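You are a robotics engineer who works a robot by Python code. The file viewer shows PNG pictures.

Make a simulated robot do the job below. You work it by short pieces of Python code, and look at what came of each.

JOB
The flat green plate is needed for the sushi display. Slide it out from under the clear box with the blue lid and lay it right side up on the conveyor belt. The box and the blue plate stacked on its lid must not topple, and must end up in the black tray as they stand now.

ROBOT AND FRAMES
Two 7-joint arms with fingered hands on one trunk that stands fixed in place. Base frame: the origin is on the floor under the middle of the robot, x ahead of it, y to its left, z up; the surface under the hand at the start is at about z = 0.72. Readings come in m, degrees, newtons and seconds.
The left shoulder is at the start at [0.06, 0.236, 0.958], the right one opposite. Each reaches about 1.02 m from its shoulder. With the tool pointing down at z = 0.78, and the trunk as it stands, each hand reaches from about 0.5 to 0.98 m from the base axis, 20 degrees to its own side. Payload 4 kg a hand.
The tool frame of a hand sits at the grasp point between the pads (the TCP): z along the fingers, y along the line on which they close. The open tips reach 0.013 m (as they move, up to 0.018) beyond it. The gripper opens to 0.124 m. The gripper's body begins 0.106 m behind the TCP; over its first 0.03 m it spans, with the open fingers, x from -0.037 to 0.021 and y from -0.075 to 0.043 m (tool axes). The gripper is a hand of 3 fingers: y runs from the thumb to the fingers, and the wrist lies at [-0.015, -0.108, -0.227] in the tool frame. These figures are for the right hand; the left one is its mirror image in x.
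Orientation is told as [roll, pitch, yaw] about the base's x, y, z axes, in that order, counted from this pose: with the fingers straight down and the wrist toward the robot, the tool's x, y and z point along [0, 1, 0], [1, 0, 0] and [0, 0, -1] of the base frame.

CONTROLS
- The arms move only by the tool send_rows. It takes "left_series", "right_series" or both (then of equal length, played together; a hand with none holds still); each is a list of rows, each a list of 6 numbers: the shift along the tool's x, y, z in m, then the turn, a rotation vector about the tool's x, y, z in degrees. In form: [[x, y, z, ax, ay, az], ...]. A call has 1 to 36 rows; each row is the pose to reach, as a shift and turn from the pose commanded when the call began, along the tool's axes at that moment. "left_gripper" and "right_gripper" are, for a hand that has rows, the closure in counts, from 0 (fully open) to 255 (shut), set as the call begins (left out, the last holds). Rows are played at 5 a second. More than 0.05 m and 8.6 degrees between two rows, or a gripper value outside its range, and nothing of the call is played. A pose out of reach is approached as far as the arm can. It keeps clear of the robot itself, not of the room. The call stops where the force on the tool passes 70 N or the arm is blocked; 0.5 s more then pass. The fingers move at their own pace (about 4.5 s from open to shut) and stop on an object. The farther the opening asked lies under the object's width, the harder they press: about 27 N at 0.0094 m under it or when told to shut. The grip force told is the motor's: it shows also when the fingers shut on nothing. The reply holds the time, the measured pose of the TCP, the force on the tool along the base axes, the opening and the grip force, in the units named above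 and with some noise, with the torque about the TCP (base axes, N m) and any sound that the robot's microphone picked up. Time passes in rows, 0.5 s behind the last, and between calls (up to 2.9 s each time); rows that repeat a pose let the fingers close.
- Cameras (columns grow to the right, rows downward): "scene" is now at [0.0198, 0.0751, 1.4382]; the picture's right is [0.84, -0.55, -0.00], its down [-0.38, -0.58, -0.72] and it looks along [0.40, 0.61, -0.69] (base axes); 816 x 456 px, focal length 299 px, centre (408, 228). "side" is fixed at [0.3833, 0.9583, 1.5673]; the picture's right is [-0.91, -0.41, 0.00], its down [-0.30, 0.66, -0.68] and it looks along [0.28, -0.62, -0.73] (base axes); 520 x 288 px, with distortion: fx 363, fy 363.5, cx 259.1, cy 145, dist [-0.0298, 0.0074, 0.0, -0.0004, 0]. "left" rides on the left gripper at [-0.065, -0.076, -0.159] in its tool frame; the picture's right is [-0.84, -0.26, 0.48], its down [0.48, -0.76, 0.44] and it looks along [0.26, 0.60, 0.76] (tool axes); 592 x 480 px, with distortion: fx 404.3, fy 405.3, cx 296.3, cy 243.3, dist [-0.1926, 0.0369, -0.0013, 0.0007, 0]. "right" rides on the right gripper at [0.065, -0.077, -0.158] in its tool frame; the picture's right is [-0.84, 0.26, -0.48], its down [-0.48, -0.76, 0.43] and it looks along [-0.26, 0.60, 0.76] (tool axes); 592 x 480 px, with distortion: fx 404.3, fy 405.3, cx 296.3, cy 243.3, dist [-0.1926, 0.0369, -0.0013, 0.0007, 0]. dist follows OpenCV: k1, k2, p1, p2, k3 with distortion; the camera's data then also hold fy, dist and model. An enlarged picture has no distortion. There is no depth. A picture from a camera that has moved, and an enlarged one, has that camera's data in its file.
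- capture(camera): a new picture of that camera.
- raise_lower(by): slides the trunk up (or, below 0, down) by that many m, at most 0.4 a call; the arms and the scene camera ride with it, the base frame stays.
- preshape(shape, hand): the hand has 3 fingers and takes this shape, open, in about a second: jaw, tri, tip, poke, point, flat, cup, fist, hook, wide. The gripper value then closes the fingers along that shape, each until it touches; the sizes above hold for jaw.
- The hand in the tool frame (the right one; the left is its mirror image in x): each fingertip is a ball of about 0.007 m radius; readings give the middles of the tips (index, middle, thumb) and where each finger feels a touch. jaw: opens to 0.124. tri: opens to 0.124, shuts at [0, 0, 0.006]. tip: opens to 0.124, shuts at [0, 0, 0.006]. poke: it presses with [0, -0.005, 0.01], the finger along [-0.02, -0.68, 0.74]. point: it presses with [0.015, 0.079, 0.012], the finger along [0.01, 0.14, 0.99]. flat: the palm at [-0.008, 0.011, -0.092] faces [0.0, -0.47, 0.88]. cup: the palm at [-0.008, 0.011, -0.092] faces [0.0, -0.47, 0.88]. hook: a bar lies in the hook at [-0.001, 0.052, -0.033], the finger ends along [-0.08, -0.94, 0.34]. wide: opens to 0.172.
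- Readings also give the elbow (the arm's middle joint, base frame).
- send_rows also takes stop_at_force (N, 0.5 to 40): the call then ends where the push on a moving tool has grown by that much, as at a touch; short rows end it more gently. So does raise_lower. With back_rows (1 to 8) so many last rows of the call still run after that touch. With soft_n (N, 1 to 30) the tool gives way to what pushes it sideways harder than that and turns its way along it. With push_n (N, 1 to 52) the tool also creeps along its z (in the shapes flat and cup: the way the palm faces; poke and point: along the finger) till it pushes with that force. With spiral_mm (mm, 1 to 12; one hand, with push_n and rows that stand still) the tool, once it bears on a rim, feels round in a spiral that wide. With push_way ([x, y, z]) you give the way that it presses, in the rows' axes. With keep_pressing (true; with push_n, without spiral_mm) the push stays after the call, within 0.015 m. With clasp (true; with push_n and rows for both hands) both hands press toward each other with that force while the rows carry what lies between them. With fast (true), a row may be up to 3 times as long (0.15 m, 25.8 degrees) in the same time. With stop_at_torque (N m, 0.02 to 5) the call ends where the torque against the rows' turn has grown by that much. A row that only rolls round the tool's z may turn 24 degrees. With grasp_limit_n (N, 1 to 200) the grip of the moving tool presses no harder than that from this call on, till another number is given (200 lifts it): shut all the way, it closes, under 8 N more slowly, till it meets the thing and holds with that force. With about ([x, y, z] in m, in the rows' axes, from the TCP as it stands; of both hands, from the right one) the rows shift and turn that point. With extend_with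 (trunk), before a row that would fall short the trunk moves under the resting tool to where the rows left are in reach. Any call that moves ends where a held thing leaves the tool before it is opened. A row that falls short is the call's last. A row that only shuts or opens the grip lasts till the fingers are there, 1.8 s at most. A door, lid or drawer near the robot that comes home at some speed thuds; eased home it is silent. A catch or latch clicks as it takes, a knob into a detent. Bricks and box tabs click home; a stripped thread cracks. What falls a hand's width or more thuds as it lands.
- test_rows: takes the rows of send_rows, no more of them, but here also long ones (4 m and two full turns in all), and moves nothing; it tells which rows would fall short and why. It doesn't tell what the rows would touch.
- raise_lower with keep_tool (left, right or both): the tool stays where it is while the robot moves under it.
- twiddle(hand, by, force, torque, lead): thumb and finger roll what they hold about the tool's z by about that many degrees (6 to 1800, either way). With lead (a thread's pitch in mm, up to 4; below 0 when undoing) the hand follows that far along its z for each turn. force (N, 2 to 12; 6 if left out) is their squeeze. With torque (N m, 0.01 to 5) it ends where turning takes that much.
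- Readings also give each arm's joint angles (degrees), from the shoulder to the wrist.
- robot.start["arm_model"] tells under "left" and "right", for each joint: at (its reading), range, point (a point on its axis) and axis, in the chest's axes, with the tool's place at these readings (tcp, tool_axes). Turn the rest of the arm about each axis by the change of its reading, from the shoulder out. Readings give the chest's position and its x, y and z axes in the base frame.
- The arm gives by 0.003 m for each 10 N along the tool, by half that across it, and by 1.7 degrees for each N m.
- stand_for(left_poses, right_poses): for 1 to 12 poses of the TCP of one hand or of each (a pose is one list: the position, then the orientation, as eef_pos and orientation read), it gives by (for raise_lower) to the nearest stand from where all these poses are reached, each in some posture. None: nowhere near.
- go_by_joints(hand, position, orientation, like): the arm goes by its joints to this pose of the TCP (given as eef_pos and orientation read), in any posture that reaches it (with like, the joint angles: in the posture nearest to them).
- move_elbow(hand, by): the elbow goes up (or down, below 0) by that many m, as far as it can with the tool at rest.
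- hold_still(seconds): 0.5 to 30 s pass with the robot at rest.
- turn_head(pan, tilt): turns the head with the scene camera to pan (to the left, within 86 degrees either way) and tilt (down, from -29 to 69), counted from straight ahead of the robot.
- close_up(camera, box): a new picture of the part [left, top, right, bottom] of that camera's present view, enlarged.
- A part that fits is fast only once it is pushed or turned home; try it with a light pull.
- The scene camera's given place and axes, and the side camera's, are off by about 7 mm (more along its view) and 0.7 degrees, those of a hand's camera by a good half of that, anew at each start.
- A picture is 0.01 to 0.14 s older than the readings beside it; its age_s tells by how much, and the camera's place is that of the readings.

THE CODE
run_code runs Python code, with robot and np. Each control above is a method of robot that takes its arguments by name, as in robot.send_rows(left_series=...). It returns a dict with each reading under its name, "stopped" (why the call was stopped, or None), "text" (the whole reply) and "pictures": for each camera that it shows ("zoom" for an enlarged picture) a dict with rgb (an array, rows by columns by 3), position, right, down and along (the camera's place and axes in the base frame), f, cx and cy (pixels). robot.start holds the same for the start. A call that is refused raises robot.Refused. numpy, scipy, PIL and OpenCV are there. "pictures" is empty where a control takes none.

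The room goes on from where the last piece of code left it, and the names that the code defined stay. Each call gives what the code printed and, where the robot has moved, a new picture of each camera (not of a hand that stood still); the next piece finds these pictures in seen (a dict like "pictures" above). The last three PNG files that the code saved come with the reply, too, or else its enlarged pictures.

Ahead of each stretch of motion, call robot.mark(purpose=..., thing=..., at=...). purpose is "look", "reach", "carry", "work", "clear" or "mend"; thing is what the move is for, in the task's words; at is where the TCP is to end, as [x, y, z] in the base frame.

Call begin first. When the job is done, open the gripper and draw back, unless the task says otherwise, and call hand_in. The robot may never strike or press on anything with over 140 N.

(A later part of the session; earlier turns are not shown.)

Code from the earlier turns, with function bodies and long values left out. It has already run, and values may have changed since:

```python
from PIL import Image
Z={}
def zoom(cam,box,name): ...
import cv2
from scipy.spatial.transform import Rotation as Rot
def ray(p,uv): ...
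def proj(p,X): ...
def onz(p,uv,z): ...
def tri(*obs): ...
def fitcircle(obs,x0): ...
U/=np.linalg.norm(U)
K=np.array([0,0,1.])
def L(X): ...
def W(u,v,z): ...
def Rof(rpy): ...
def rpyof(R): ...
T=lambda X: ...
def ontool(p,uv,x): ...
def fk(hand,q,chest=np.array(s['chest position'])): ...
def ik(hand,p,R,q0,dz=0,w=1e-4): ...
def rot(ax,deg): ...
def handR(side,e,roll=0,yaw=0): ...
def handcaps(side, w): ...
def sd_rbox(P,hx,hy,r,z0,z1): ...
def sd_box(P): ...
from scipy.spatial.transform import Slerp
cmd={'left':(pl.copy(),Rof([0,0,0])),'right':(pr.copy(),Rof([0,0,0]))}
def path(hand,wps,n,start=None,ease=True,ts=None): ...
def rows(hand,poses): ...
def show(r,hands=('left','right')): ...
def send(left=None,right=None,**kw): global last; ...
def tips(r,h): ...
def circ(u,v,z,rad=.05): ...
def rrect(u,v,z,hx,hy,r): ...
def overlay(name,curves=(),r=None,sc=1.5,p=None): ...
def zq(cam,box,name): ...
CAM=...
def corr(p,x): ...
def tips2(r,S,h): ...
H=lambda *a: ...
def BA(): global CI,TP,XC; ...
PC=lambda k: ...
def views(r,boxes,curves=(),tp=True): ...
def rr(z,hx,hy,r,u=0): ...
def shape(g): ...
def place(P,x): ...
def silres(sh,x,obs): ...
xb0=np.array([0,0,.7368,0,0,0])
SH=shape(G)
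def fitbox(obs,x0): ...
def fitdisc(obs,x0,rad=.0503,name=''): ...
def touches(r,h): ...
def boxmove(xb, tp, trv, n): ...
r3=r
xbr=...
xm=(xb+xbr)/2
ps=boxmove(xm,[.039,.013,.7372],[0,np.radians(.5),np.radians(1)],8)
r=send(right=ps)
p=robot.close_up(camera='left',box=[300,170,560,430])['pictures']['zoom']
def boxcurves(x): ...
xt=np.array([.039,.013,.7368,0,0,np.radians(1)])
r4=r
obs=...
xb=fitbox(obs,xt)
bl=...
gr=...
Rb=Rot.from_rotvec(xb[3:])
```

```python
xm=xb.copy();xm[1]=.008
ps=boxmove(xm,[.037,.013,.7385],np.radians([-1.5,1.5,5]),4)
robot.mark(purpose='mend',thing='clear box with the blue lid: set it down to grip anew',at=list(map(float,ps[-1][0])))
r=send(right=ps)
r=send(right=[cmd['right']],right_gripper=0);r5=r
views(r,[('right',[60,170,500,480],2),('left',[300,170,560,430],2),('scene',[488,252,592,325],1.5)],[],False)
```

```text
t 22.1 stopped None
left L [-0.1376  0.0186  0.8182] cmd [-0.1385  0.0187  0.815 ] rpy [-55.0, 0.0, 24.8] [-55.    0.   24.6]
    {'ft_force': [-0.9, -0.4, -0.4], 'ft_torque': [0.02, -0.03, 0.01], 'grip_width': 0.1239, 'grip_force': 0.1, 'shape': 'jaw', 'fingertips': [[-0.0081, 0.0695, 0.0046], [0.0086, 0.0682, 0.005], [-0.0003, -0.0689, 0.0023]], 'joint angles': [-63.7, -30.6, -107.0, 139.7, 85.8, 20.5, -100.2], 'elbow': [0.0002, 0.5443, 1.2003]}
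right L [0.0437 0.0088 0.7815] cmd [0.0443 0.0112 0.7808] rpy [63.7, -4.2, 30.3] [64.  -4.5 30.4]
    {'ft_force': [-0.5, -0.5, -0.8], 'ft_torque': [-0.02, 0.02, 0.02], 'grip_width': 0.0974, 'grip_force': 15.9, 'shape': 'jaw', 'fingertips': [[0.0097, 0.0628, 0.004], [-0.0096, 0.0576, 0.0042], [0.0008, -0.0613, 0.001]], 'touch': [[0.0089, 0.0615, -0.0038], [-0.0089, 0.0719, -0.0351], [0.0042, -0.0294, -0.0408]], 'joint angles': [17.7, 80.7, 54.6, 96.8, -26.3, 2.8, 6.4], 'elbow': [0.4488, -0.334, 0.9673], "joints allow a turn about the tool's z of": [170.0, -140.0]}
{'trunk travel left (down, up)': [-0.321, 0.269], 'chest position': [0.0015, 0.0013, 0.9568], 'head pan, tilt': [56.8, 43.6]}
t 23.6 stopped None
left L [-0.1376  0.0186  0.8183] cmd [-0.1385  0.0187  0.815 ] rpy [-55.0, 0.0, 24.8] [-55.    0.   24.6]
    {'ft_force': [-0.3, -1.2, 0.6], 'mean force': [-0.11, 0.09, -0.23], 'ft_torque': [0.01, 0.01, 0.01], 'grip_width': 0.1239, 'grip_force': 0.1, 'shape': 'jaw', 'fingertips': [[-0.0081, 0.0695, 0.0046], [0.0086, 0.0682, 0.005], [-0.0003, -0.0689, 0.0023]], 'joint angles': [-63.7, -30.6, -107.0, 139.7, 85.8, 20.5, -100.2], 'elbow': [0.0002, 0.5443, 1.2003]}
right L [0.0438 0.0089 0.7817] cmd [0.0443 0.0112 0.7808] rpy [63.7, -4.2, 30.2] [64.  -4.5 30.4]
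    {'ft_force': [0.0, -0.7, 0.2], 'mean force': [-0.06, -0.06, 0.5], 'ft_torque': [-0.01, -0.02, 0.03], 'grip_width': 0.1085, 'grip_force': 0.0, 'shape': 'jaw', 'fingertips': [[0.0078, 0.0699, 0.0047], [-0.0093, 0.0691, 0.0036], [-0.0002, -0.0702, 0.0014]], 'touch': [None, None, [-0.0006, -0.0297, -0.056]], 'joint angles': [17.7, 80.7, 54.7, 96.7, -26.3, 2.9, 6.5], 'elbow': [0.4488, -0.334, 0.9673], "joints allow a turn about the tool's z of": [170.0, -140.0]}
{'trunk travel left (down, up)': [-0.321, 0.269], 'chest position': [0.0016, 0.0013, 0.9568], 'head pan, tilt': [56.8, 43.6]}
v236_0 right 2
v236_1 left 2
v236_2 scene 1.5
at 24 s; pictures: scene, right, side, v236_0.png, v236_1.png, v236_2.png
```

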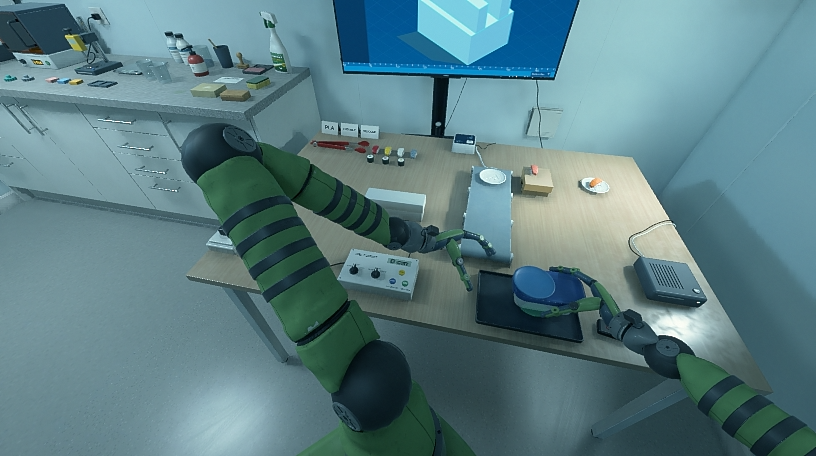

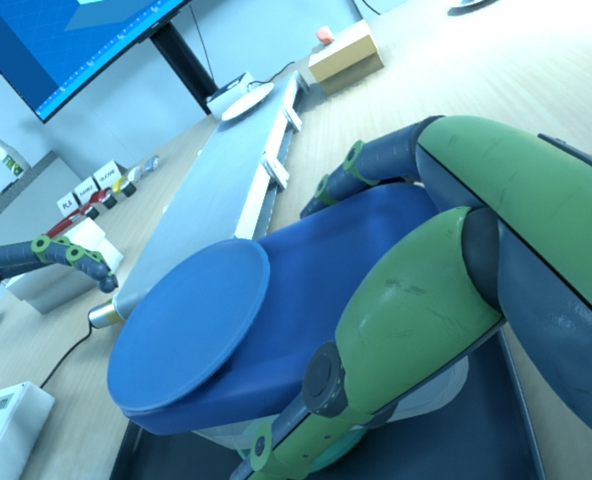

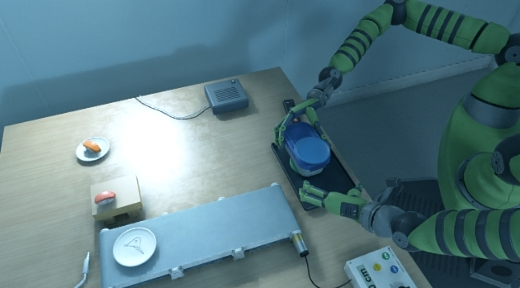

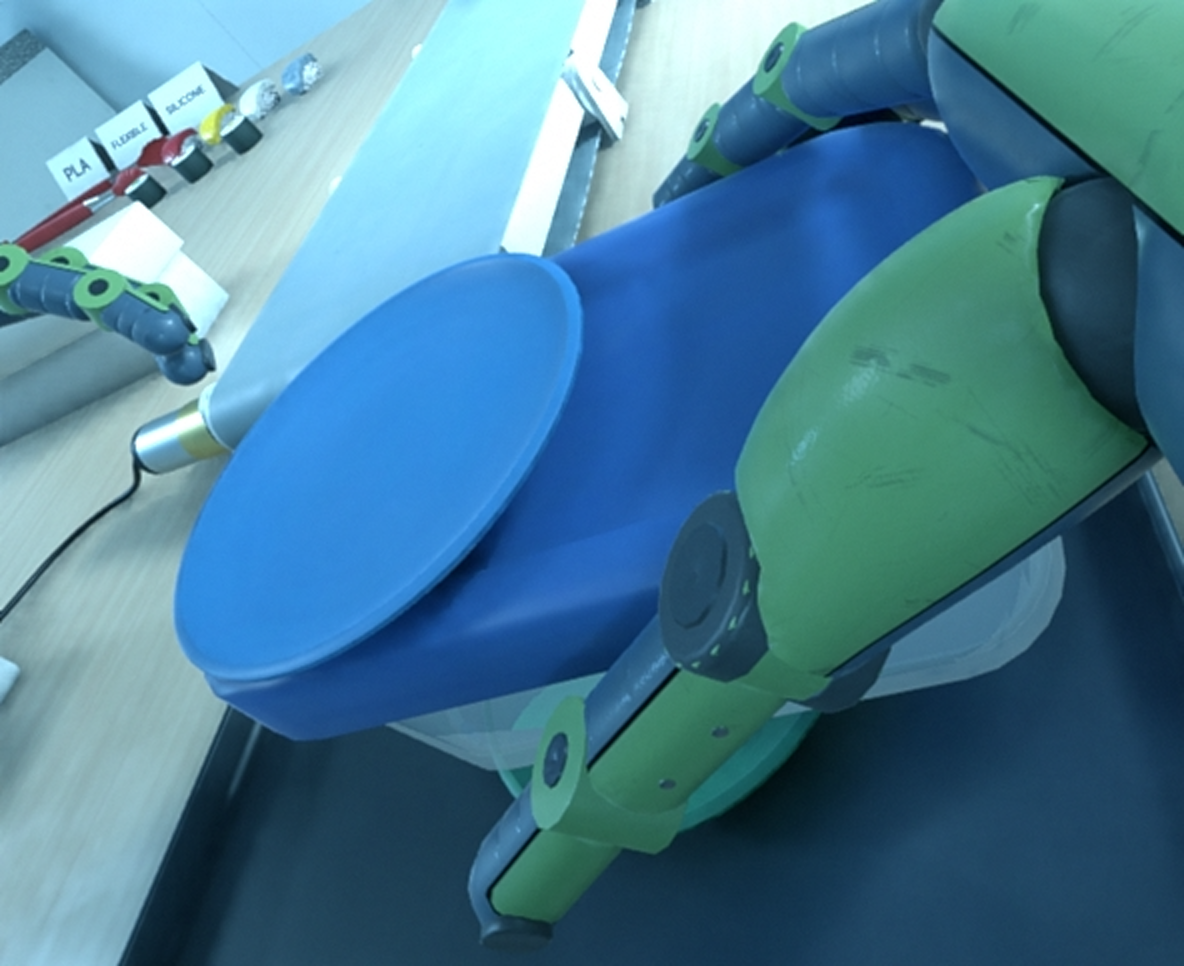

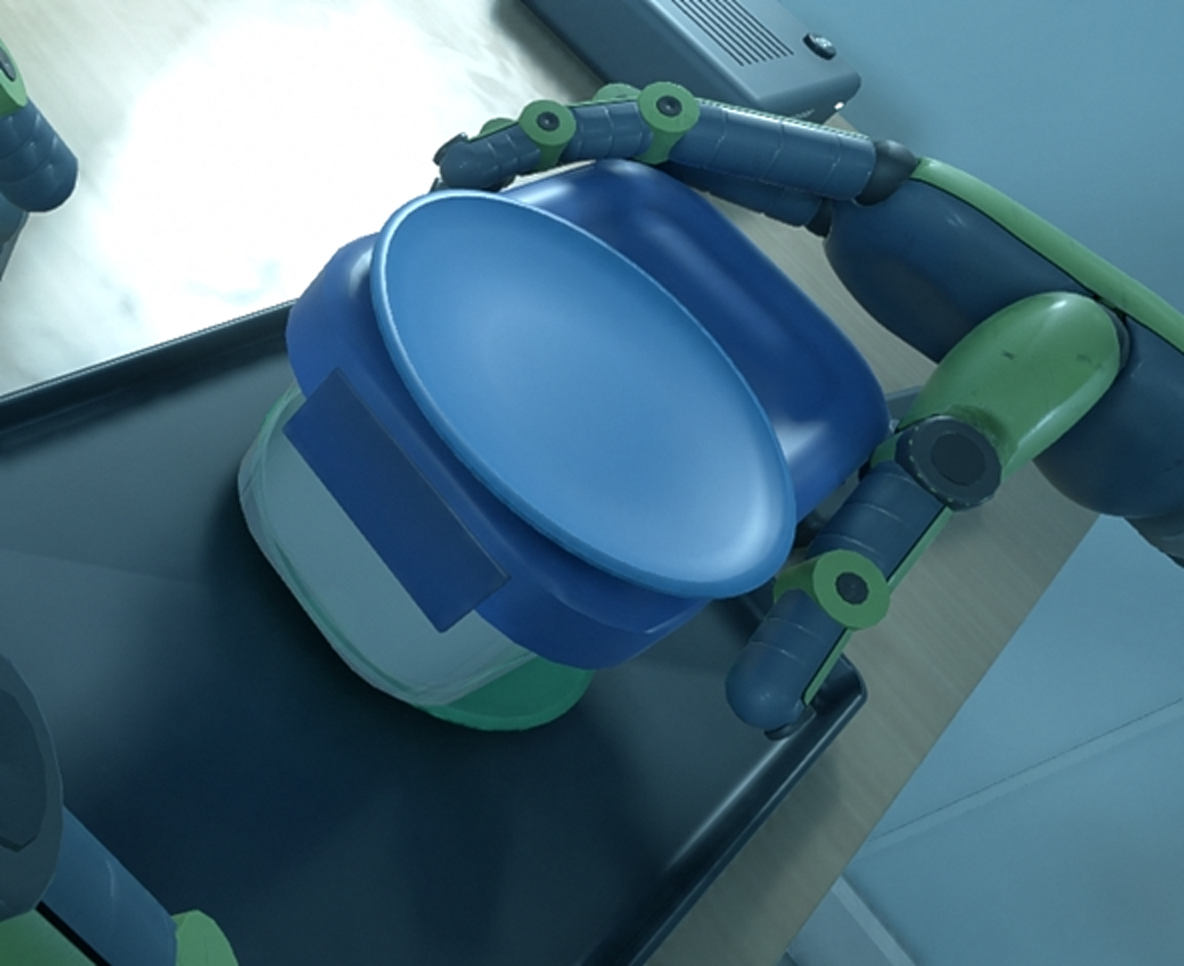

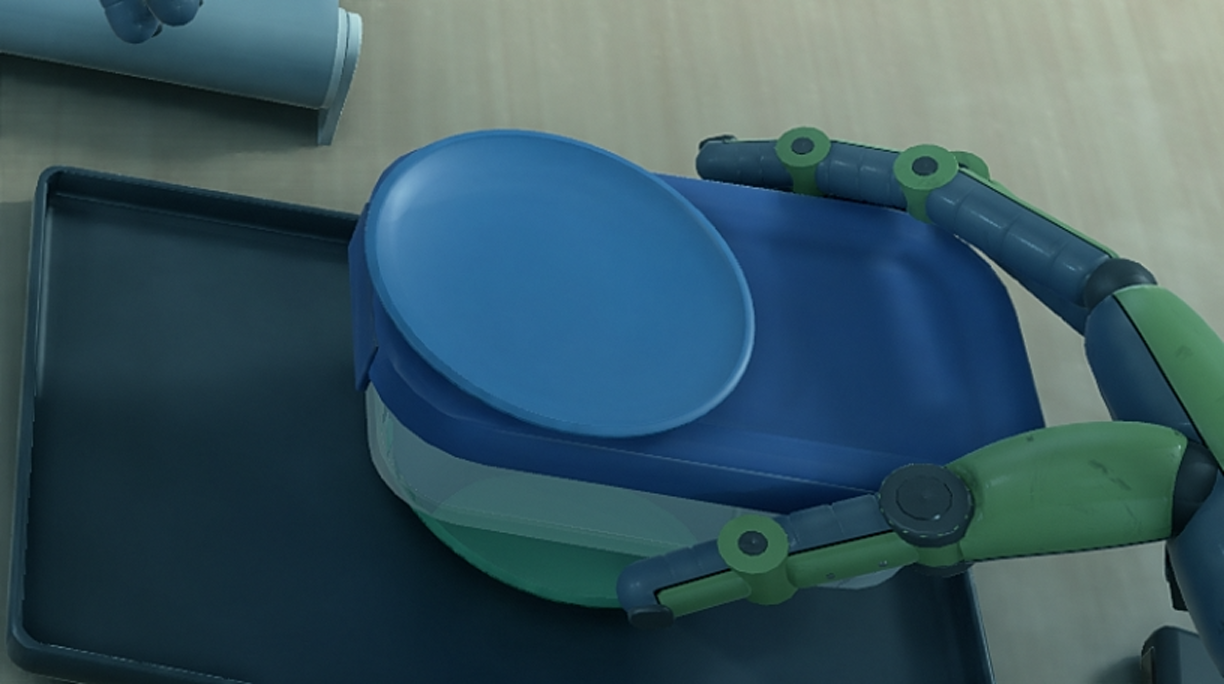

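```python
obs=[('v236_1',2,'lid',[(286,340),(300,298),(340,250),(370,235),(520,187),(610,159),(660,168),(760,252),(850,345),(888,410),(840,485),(660,642),(595,669),(540,657),(300,385)]),
('v236_1',2,'body',[(238,485),(255,440),(250,535),(320,630),(365,682),(425,707),(490,682)]),
('v236_2',1.5,'lid',[(385,172),(670,176),(870,205),(960,237),(1005,285),(1043,420),(700,503),(560,479),(460,460),(400,425)]),
('v236_2',1.5,'body',[(368,440),(390,490),(440,523),(620,553),(860,589),(895,572)]),
('v236_0',2,'lid',[(570,250),(700,190),(820,138),(890,122),(935,130),(215,692),(295,740),(380,725),(590,675)]),('v236_0',2,'body',[(400,733),(490,769),(900,692),(990,670),(1050,620),(1066,570)])]
xb=fitbox(obs,xt)
bl=fitdisc([('v236_1',2,[(371,280),(390,218),(455,189),(550,215),(660,290),(750,390),(796,510),(775,575),(720,599),(620,580),(510,515),(420,410),(382,335)]),
('v236_2',1.5,[(365,240),(400,165),(500,129),(620,153),(710,225),(755,325),(720,405),(625,438),(510,413),(410,335)]),
('v236_0',2,[(174,610),(205,495),(290,375),(400,290),(505,253),(560,272),(583,325),(550,455),(470,555),(350,650),(255,683),(195,665)])],[-.0,0,.82,0,0],name='blue')
gr=fitdisc([('v236_1',2,[(295,385),(268,415),(440,719),(500,731),(560,716),(592,675)]),('v236_2',1.5,[(413,510),(460,558),(530,593),(600,608)]),('v236_0',2,[(500,775),(690,828),(760,787),(818,715)])],[0.02,0,.736,0,0],name='green')
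Rb=Rot.from_rotvec(xb[3:]);print('blue in box',Rb.inv().apply(bl[:3]-xb[:3]))
print('touch',touches(r5,'right'),'in box',Rb.inv().apply(touches(r5,'right')-xb[:3]))
print('tips in box',Rb.inv().apply(L(tips(r5,'right'))-xb[:3]))
# finger joints of the open right hand, tool frame
pt,Rt=np.array(r5['right_eef_pos']),Rof(r5['right_orientation'])
for n,o in {'tIP':[(556,760),(851,589),(752,541)],'tMCP':[(702,575),(954,460),(925,497)],'iDIP':[(702,131),(548,121),(803,146)],'iPIP':[(773,56),(669,105),(925,166)],'iMCP':[None,(893,170),(1118,287)]}.items():
    X,e=tri(*[(PC('v236_%d'%i),np.array(uv)/sc) for i,(uv,sc) in enumerate(zip(o,(2,2,1.5))) if uv]);print(n,Rt.T@(X-pt),e)
views(r5,[('side',[275,108,355,188],2)],[],False)
```

```text
box [0.0385 0.0145 0.7359] [ 0.2002 -0.0581  1.1451] rms 0.0004437546290177167 lowest [-0.0165 -0.0199  0.7358] up [-0.001  -0.0035  1.    ]
blue [-0.0005  0.012   0.8118] tilt [ 0.1738 -0.6059] rms 0.0008384520338845775
green [0.0201 0.0113 0.7348] tilt [ 1.2002 -0.7648] rms 0.00042097467491202043
blue in box [-0.039  -0.0014  0.0759]
touch [[ 0.0849 -0.0341  0.8037]] in box [[ 0.0454 -0.0493  0.0679]]
tips in box [[ 0.0164  0.0634  0.0555]
 [ 0.0248  0.0613  0.0407]
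 [-0.0147 -0.0726  0.0401]]
tIP [ 0.0097 -0.0563 -0.0245] [0.0006 0.0001 0.0007]
tMCP [ 0.0136 -0.0384 -0.062 ] [0.0003 0.0002 0.0005]
iDIP [ 0.0159  0.0733 -0.0189] [0.0006 0.0007 0.0001]
iPIP [ 0.0179  0.0674 -0.0506] [0.0003 0.0006 0.0003]
iMCP [ 0.0142  0.0338 -0.0979] [0.0001 0.0001]
v236_0 side 2
at 24 s; pictures: v236_0.png
```

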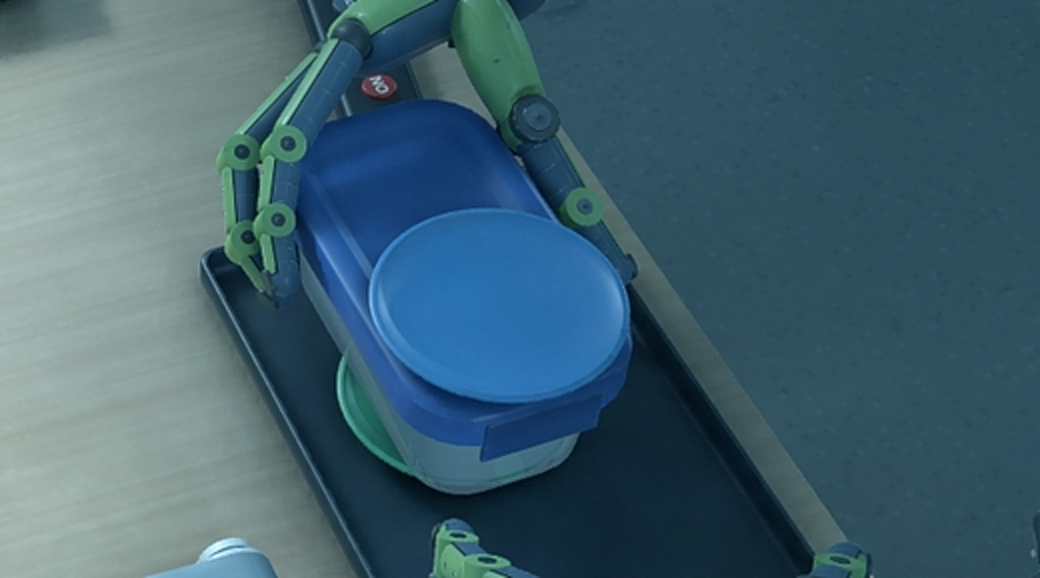

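```python
def handcaps(side,w):
    def r2(P,c,a):
        P=np.array(P,float);d=P[:,1:]-c;ca,sa=np.cos(a),np.sin(a)
        P[:,1]=c[0]+ca*d[:,0]+sa*d[:,1];P[:,2]=c[1]-sa*d[:,0]+ca*d[:,1];return P
    dl=(0.124-w)/2
    th=r2([[0,-.069,.002],[0,-.0563,-.0245],[0,-.0384,-.062],[0.002,-.018,-.105]],np.array([-.014,-.115]),dl/.12)
    ix=r2([[.008,.069,.005],[.008,.0733,-.019],[.009,.0674,-.0506],[.01,.034,-.098]],np.array([.034,-.098]),-dl/.105)
    mi=r2([[-.009,.069,.005],[-.009,.081,-.018],[-.010,.080,-.052],[-.012,.036,-.098]],np.array([.034,-.098]),-dl/.105)
    caps=[(th[0],th[1],.0075),(th[1],th[2],.0095),(th[2],th[3],.016),(ix[0],ix[1],.007),(ix[1],ix[2],.0085),(ix[2],ix[3],.0095),(mi[0],mi[1],.007),(mi[1],mi[2],.0085),(mi[2],mi[3],.0095),
      (np.array([.008,.025,-.104]),np.array([.008,-.04,-.14]),.016),(np.array([-.012,.025,-.104]),np.array([-.012,-.04,-.14]),.016),
      (np.array([-.015,-.065,-.17]),np.array([-.015,-.108,-.227]),.048),(np.array([.065,-.077,-.158]),np.array([.07,-.088,-.172]),.022)]
    pts=[];rs=[]
    for A,B,r in caps:
        for t in np.linspace(0,1,9): pts.append(A+(B-A)*t);rs.append(r)
    pts=np.array(pts)
    if side=='left': pts[:,0]*=-1
    return pts,np.array(rs)
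def sd_stack(P,x,bo):
    P=Rot.from_rotvec(x[3:]).inv().apply(P-x[:3]);t=np.clip(P[:,2]/.05,0,1)
    return np.c_[sd_rbox(P,.0728+.005*t,.037+.005*t,.021,0,.051),sd_rbox(P,.083,.0456,.026,.054,.067)-.003,sd_rbox(P-[*bo,0],.05,.05,.05,.071,.076)]
def clear(side,pose,w,x,bo):
    pts,rs=handcaps(side,w);P=L(pose[0]+pts@pose[1].T);D=sd_stack(P,x,bo)-rs[:,None]
    return np.round(1000*np.r_[D[:27,:2].min(),D[:27,2].min(),D[27:81,:2].min(),D[27:81,2].min(),D[81:].min()],1)
bo=(-.039,-.0014)
RR=handR('right',82,4,1.1);gR=W(.0375,.0130,.7958)
p0,Q0=cmd['right']
mid=(W(.044,.0115,.792),Slerp([0,1],Rot.from_matrix([Q0,RR]))(.3).as_matrix())
ps=path('right',[mid,(gR,RR)],14,ts=[0,.3,1])
for P_ in [(pt,Rt),cmd['right']]+ps: print(L(P_[0]),clear('right',P_,.124,xb,bo))
print('closed',clear('right',ps[-1],.100,xb,bo))
print(robot.test_rows(right_series=rows('right',ps))['text'])
```

```text
[0.0438 0.0089 0.7817] [-5.  27.3 -3.9 30.6  9. ]
[0.0443 0.0112 0.7808] [-7.6 26.9 -2.7 32.6  8.9]
[0.0443 0.0112 0.7814] [-7.3 26.5 -2.3 32.3  9.5]
[0.0443 0.0112 0.7832] [-6.2 25.4 -0.1 31.2 11.9]
[0.0443 0.0112 0.786 ] [-2.9 23.7  4.2 29.7 16.9]
[0.0442 0.0113 0.7893] [ 2.5 22.1  9.5 28.1 24.5]
[0.044  0.0115 0.7918] [ 3.8 20.9  9.4 26.7 33.4]
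[0.0437 0.0116 0.7929] [ 4.2 20.   9.7 25.6 42.1]
[0.0431 0.0118 0.7938] [ 4.6 19.  10.2 24.4 51.1]
[0.0423 0.0121 0.7946] [ 4.9 17.7 10.6 23.2 59. ]
[0.0412 0.0123 0.7952] [ 5.3 16.2 11.1 22.2 65.4]
[0.0401 0.0125 0.7955] [ 5.7 14.7 11.5 21.5 70.2]
[0.0391 0.0127 0.7957] [ 6.1 13.4 11.8 20.8 72.2]
[0.0382 0.0129 0.7958] [ 6.3 12.5 12.1 20.3 72.2]
[0.0377 0.013  0.7958] [ 6.4 11.8 12.2 20.  72.2]
[0.0375 0.013  0.7958] [ 6.5 11.6 12.3 19.9 72.3]
closed [-3.6  3.4  0.6 11.  72.3]
every row is in reach
right fingertips at the last pose, as now bent (base frame): [[0.602, 0.305, 0.797], [0.613, 0.293, 0.796], [0.51, 0.201, 0.79]]
at 24 s; pictures: scene, side
```

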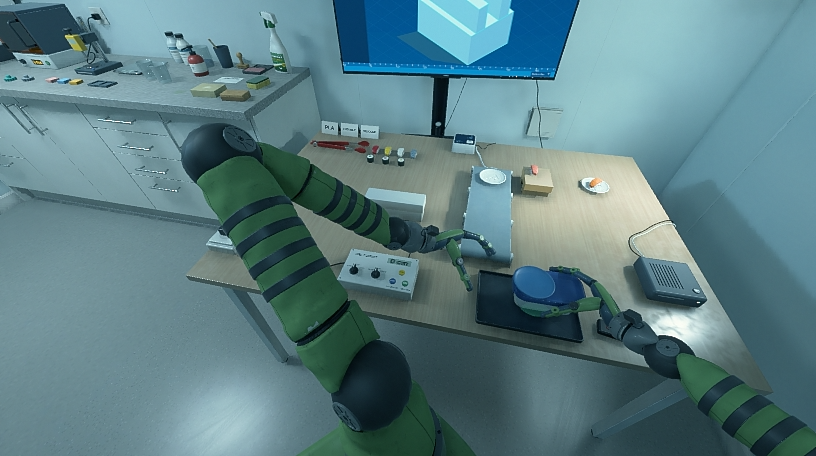

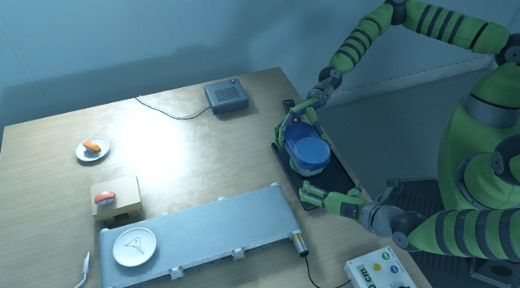

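```python
robot.mark(purpose='mend',thing='clear box with the blue lid: grip anew with the fingertips',at=list(map(float,gR)))
r=send(right=path('right',[mid,(gR,RR)],17,ts=[0,.3,1]))
print('tips in box',Rb.inv().apply(L(tips(r,'right'))-xb[:3]))
views(r,[('side',[275,108,355,188],2),('left',[300,170,560,430],2),('scene',[488,252,592,325],1.5)],boxcurves(xb)[:2],True)
```

```text
t 27.7 stopped None
left L [-0.1377  0.0186  0.8183] cmd [-0.1385  0.0187  0.815 ] rpy [-55.0, 0.0, 24.8] [-55.    0.   24.6]
    {'ft_force': [-0.1, -0.4, 0.6], 'ft_torque': [0.03, -0.03, 0.01], 'grip_width': 0.1239, 'grip_force': 0.0, 'shape': 'jaw', 'fingertips': [[-0.0081, 0.0695, 0.0046], [0.0086, 0.0682, 0.005], [-0.0003, -0.0689, 0.0023]], 'joint angles': [-63.7, -30.6, -106.9, 139.7, 86.0, 20.4, -100.3], 'elbow': [-0.0004, 0.5449, 1.2048]}
right L [0.0379 0.0125 0.7959] cmd [0.0375 0.013  0.7958] rpy [8.0, -3.9, 45.2] [ 8.  -4.  45.2]
    {'ft_force': [-0.5, -1.3, 0.4], 'ft_torque': [-0.03, 0.0, -0.03], 'grip_width': 0.1219, 'grip_force': 0.1, 'shape': 'jaw', 'fingertips': [[0.0074, 0.0692, 0.0055], [-0.0093, 0.0691, 0.0036], [0.0003, -0.0689, 0.0024]], 'joint angles': [-38.6, 51.5, 0.5, 95.3, -25.4, 6.5, 16.4], 'elbow': [0.3222, -0.1114, 1.2323], "joints allow a turn about the tool's z of": [150.0, -130.0]}
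{'trunk travel left (down, up)': [-0.321, 0.269], 'chest position': [0.0006, 0.0014, 0.9565], 'head pan, tilt': [56.8, 43.6]}
tips in box [[-0.008   0.0676  0.06  ]
 [ 0.0088  0.0674  0.0596]
 [-0.0019 -0.0704  0.0532]]
v277_0 side 2
v277_1 left 2
v277_2 scene 1.5
at 28 s; pictures: scene, right, side, v277_0.png, v277_1.png, v277_2.png
```

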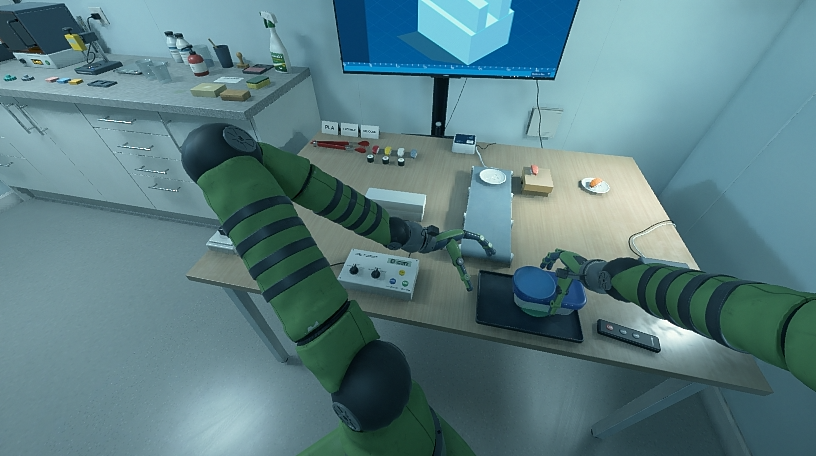

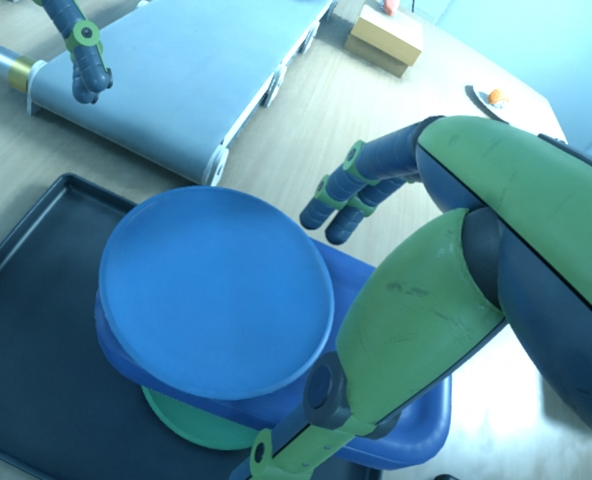

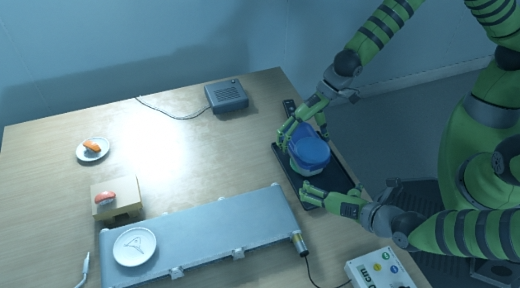

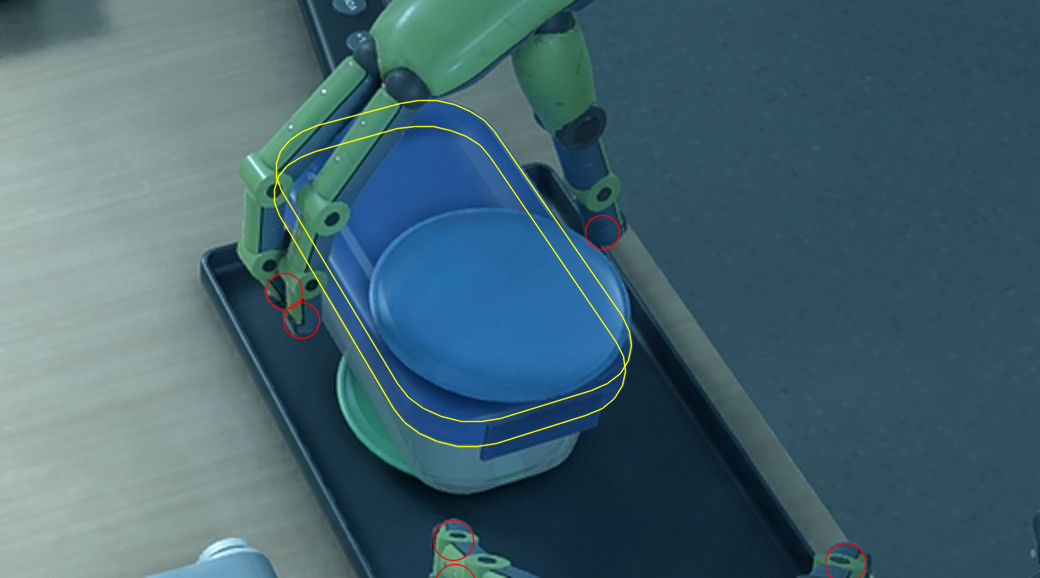

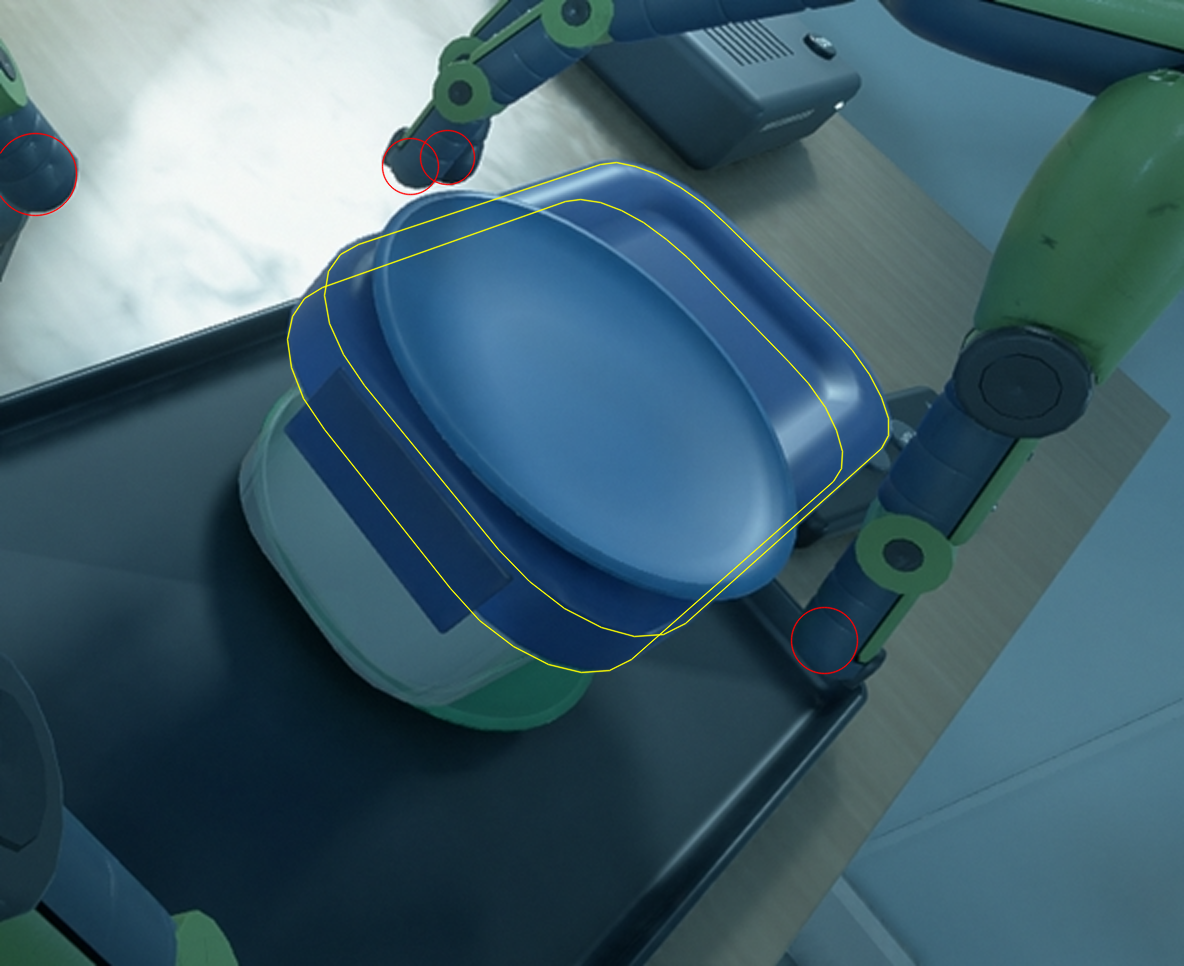

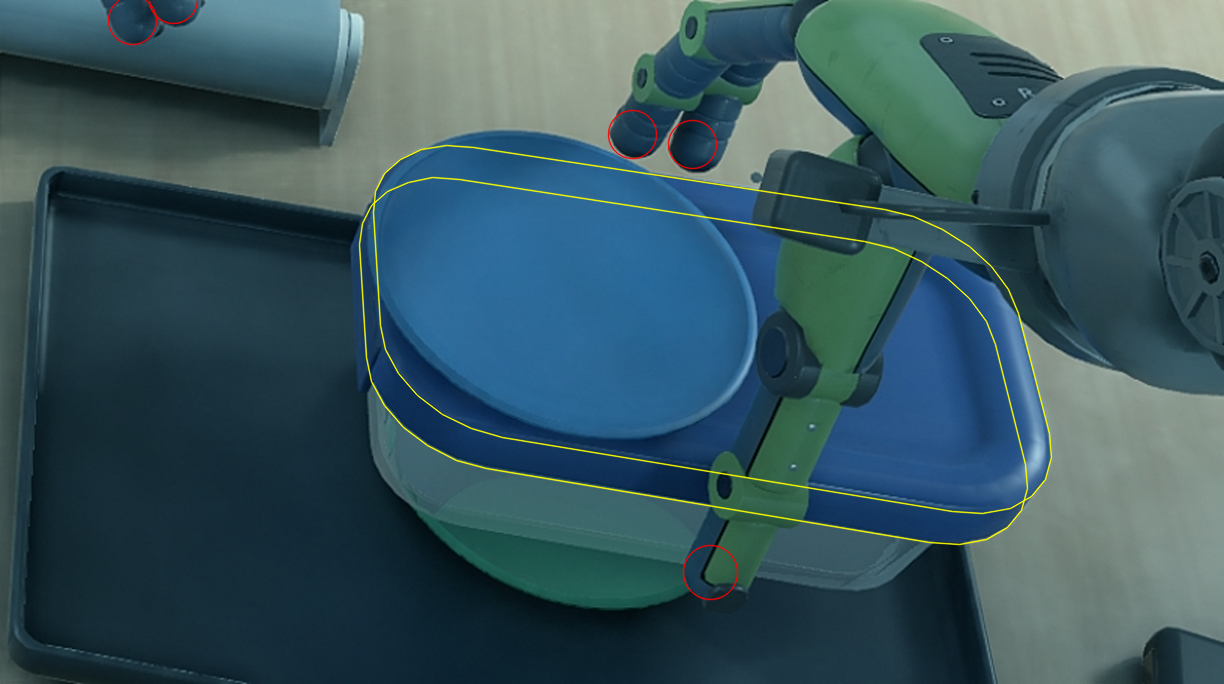

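```python
def show(r,hands=('left','right')):
    print('t',r.get('t'),'stopped',r['stopped'])
    for h in hands:
        print(h,'L',L(r[h+'_eef_pos']),'cmd',L(cmd[h][0]),'rpy',r[h+'_orientation'],rpyof(cmd[h][1]).round(1))
        print('   ',{k[len(h)+1:]:v for k,v in r.items() if k.startswith(h+'_') and k not in(h+'_eef_pos',h+'_orientation')})
    print({k:v for k,v in r.items() if not k.startswith(('left','right','head','trunk')) and k not in('text','pictures','t','stopped','chest axes')})
r=send(right=[cmd['right']],right_gripper=68,grasp_limit_n=10)
print('tips in box',Rb.inv().apply(L(tips(r,'right'))-xb[:3]))
if 'right_touch' in r: print('touch in box',Rb.inv().apply(touches(r,'right')-xb[:3]))
views(r,[('side',[275,108,355,188],2),('left',[300,170,560,430],2),('scene',[488,252,592,325],1.5)],boxcurves(xb)[:2],True)
```

```text
t 29.6 stopped None
left L [-0.1377  0.0186  0.8183] cmd [-0.1385  0.0187  0.815 ] rpy [-55.0, 0.0, 24.8] [-55.    0.   24.6]
    {'ft_force': [-0.4, -0.4, -0.1], 'mean force': [0.03, 0.17, -0.09], 'ft_torque': [-0.02, 0.03, -0.02], 'grip_width': 0.1239, 'grip_force': 0.0, 'shape': 'jaw', 'fingertips': [[-0.0081, 0.0695, 0.0046], [0.0086, 0.0682, 0.005], [-0.0003, -0.0689, 0.0023]], 'joint angles': [-63.7, -30.6, -106.9, 139.7, 86.0, 20.4, -100.3], 'elbow': [-0.0009, 0.5448, 1.2036]}
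right L [0.0379 0.0125 0.7963] cmd [0.0375 0.013  0.7958] rpy [7.9, -3.8, 45.2] [ 8.  -4.  45.2]
    {'ft_force': [-0.3, -0.2, 0.9], 'mean force': [-0.2, -0.39, 0.62], 'ft_torque': [-0.03, 0.06, 0.03], 'grip_width': 0.0948, 'grip_force': 9.4, 'shape': 'jaw', 'fingertips': [[0.0082, 0.0549, 0.0043], [-0.009, 0.054, 0.0049], [-0.0007, -0.0538, 0.0072]], 'touch': [[0.008, 0.0499, 0.0044], [-0.0082, 0.0499, 0.0038], [-0.0008, -0.0469, -0.0081]], 'joint angles': [-38.7, 51.5, 0.5, 95.2, -25.4, 6.7, 16.4], 'elbow': [0.3222, -0.1114, 1.2323]}
{'chest position': [0.0005, 0.0013, 0.9565]}
tips in box [[-0.0088  0.0533  0.0607]
 [ 0.0082  0.0524  0.0577]
 [-0.0014 -0.055   0.0498]]
touch in box [[-0.0086  0.0483  0.0603]
 [ 0.0075  0.0482  0.0586]
 [ 0.0008 -0.0491  0.0653]]
v296_0 side 2
v296_1 left 2
v296_2 scene 1.5
at 30 s; pictures: scene, right, side, v296_0.png, v296_1.png, v296_2.png
```

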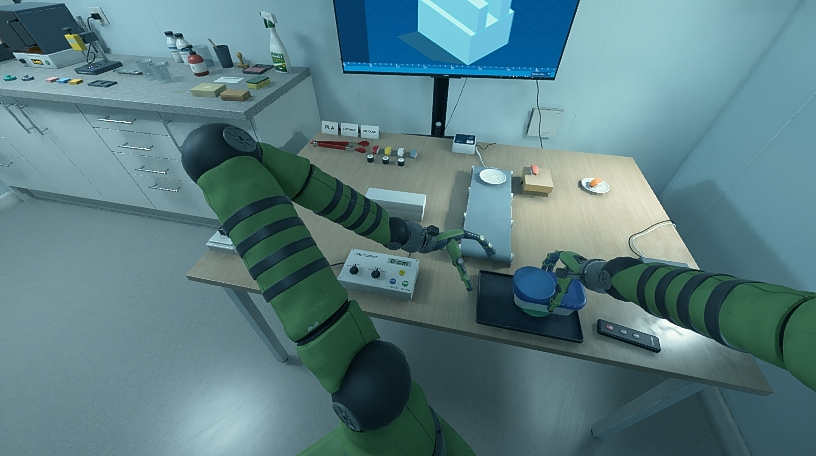

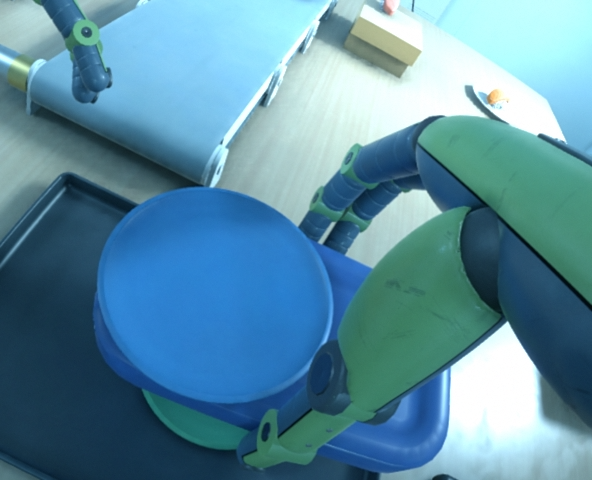

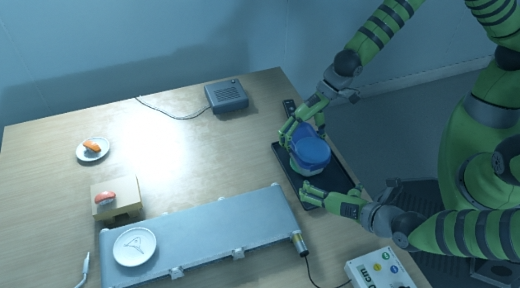

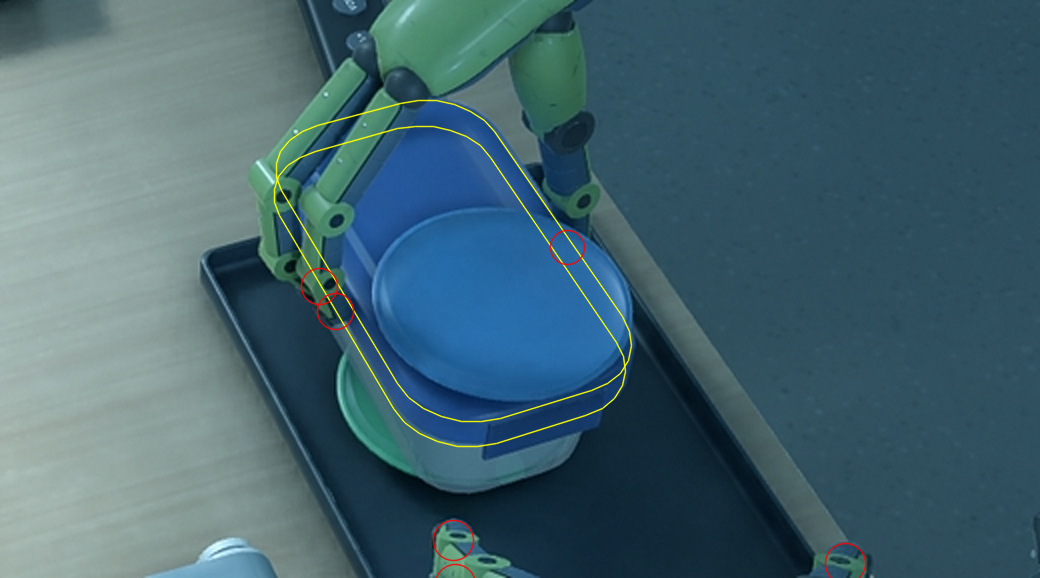

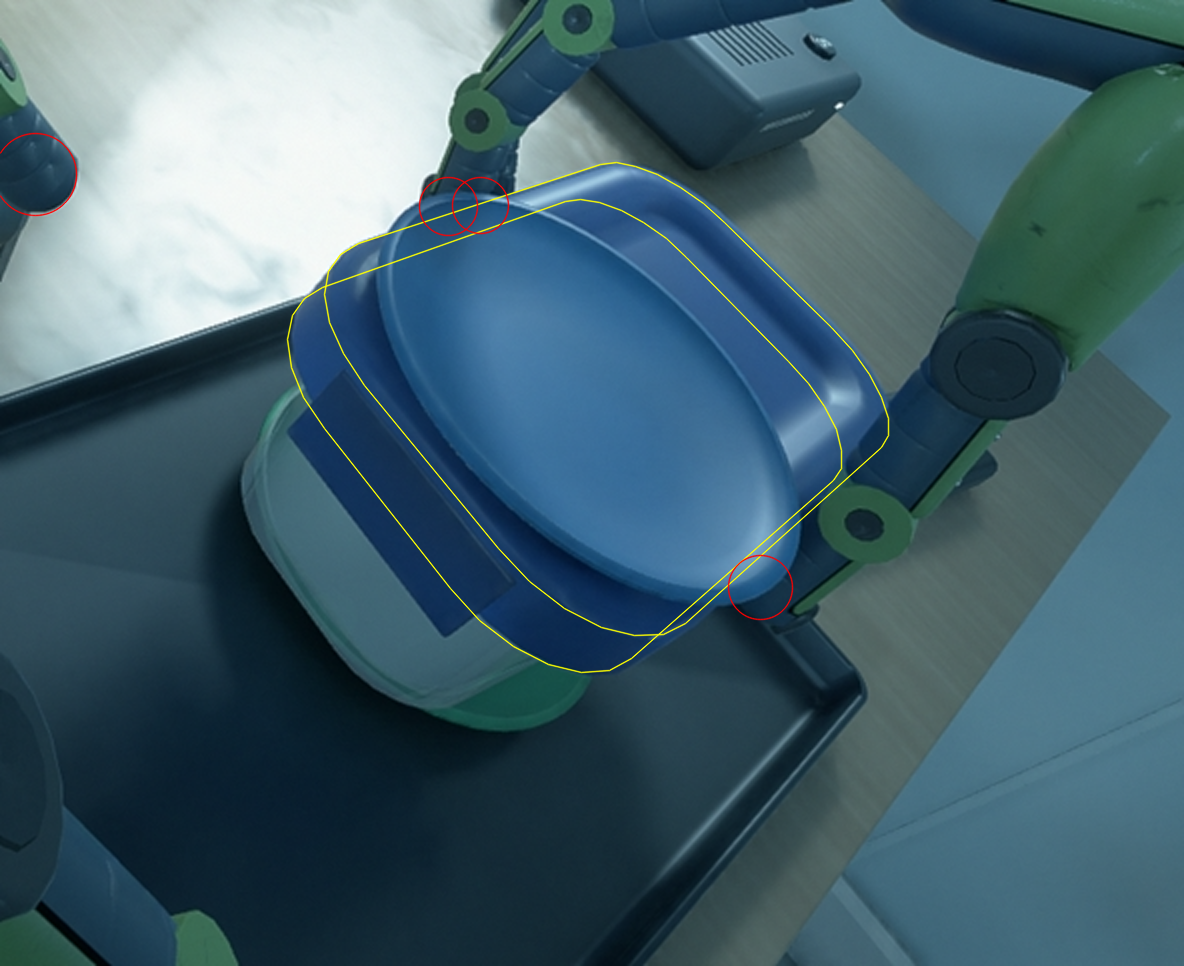

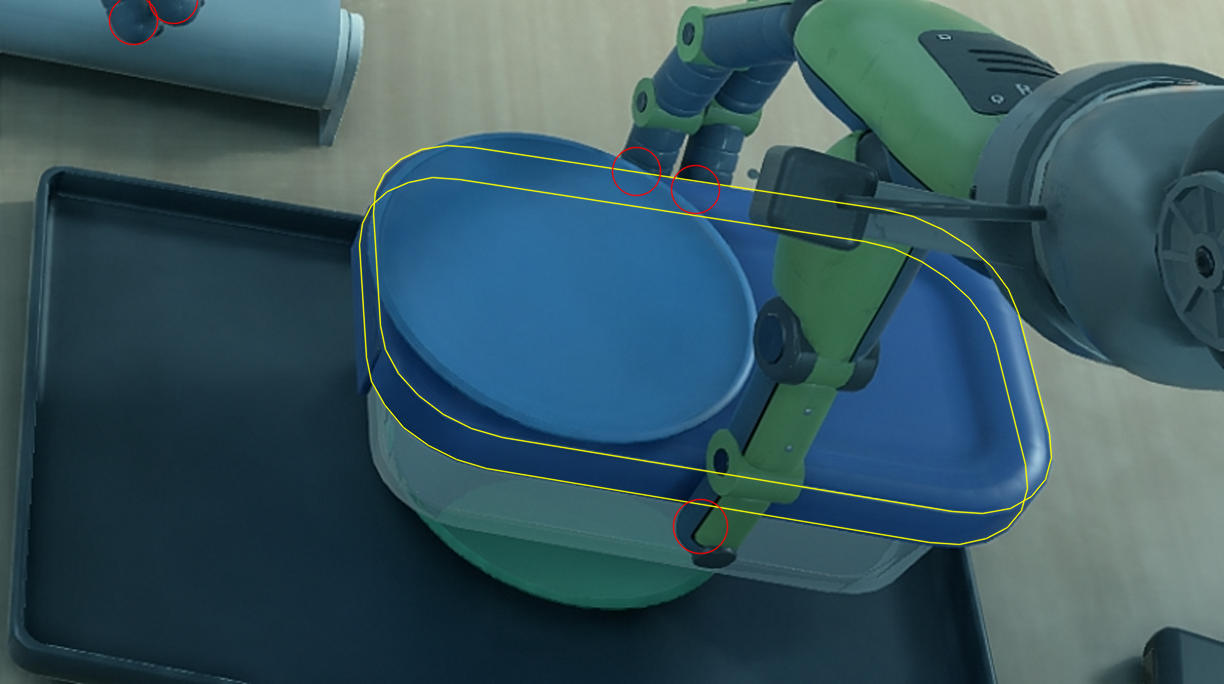

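```python
ref=np.asarray(seen['right']['rgb']).copy()
robot.mark(purpose='carry',thing='clear box with the blue lid: hold it just above the green plate',at=list(map(float,gR+.04*K+.02*U)))
r=send(right=path('right',[(gR+.008*K,RR)],4))
x1=xb+[0,-.001,.008,0,0,0]
views(r,[('left',[300,170,560,430],2),('scene',[488,252,592,325],1.5)],boxcurves(x1)[:2],True)
def cmpimg(cam,ref,name):
    now=np.asarray(robot.capture(camera=cam)['pictures'][cam]['rgb'])
    g=lambda a:cv2.cvtColor(a.astype('uint8'),cv2.COLOR_RGB2GRAY)
    Image.fromarray(cv2.resize(np.dstack([g(ref),g(now),g(now)]),None,fx=1.5,fy=1.5)).save(name+'.png');return now
ref2=cmpimg('right',ref,'cmp')
for e in (28,33,40):
  for yaw in (-20,-10):
    R=handR('left',e,0,yaw);p=W(.017,.011,.742);out=[]
    for bu in (.045,.055,.065,.075):
        best=None
        for lift in np.arange(.15,0,-.005):
            d=min(clear('left',(p,R),w,np.array([bu,.0135,.736+lift,0,0,.02]),bo).min() for w in(.12,.096))
            if d<5:break
            best=round(float(lift),3)
        out.append(best)
    print(e,yaw,out)
```

```text
t 31.4 stopped None
left L [-0.1377  0.0186  0.8183] cmd [-0.1385  0.0187  0.815 ] rpy [-55.0, 0.0, 24.8] [-55.    0.   24.6]
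    {'ft_force': [-0.3, 0.7, -0.9], 'ft_torque': [0.01, 0.02, 0.03], 'grip_width': 0.1239, 'grip_force': 0.0, 'shape': 'jaw', 'fingertips': [[-0.0081, 0.0695, 0.0046], [0.0086, 0.0682, 0.005], [-0.0003, -0.0689, 0.0023]], 'joint angles': [-63.7, -30.6, -106.9, 139.7, 86.0, 20.4, -100.3], 'elbow': [0.0005, 0.5471, 1.2008]}
right L [0.0373 0.0116 0.8044] cmd [0.0375 0.013  0.8038] rpy [7.8, -4.0, 45.2] [ 8.  -4.  45.2]
    {'ft_force': [-0.4, -0.1, -2.0], 'ft_torque': [-0.03, 0.0, -0.05], 'grip_width': 0.0949, 'grip_force': 9.5, 'shape': 'jaw', 'fingertips': [[0.0082, 0.0549, 0.0043], [-0.0087, 0.0559, 0.0047], [-0.0009, -0.055, 0.0062]], 'touch': [[0.0083, 0.0514, 0.0043], [-0.009, 0.0508, 0.0052], [0.0007, -0.0471, -0.0065]], 'joint angles': [-38.6, 50.9, 0.9, 95.1, -25.3, 7.4, 16.2], 'elbow': [0.3201, -0.1155, 1.2378]}
{'chest position': [0.0006, 0.0014, 0.9565]}
v314_0 left 2
v314_1 scene 1.5
28 -20 [0.05, 0.035, 0.02, 0.02]
28 -10 [0.05, 0.035, 0.02, 0.005]
33 -20 [0.055, 0.04, 0.02, 0.02]
33 -10 [0.06, 0.04, 0.025, 0.005]
40 -20 [0.07, 0.055, 0.025, 0.015]
40 -10 [0.07, 0.06, 0.03, 0.005]
at 31 s; pictures: scene, right, side, v314_0.png, v314_1.png, cmp.png
```

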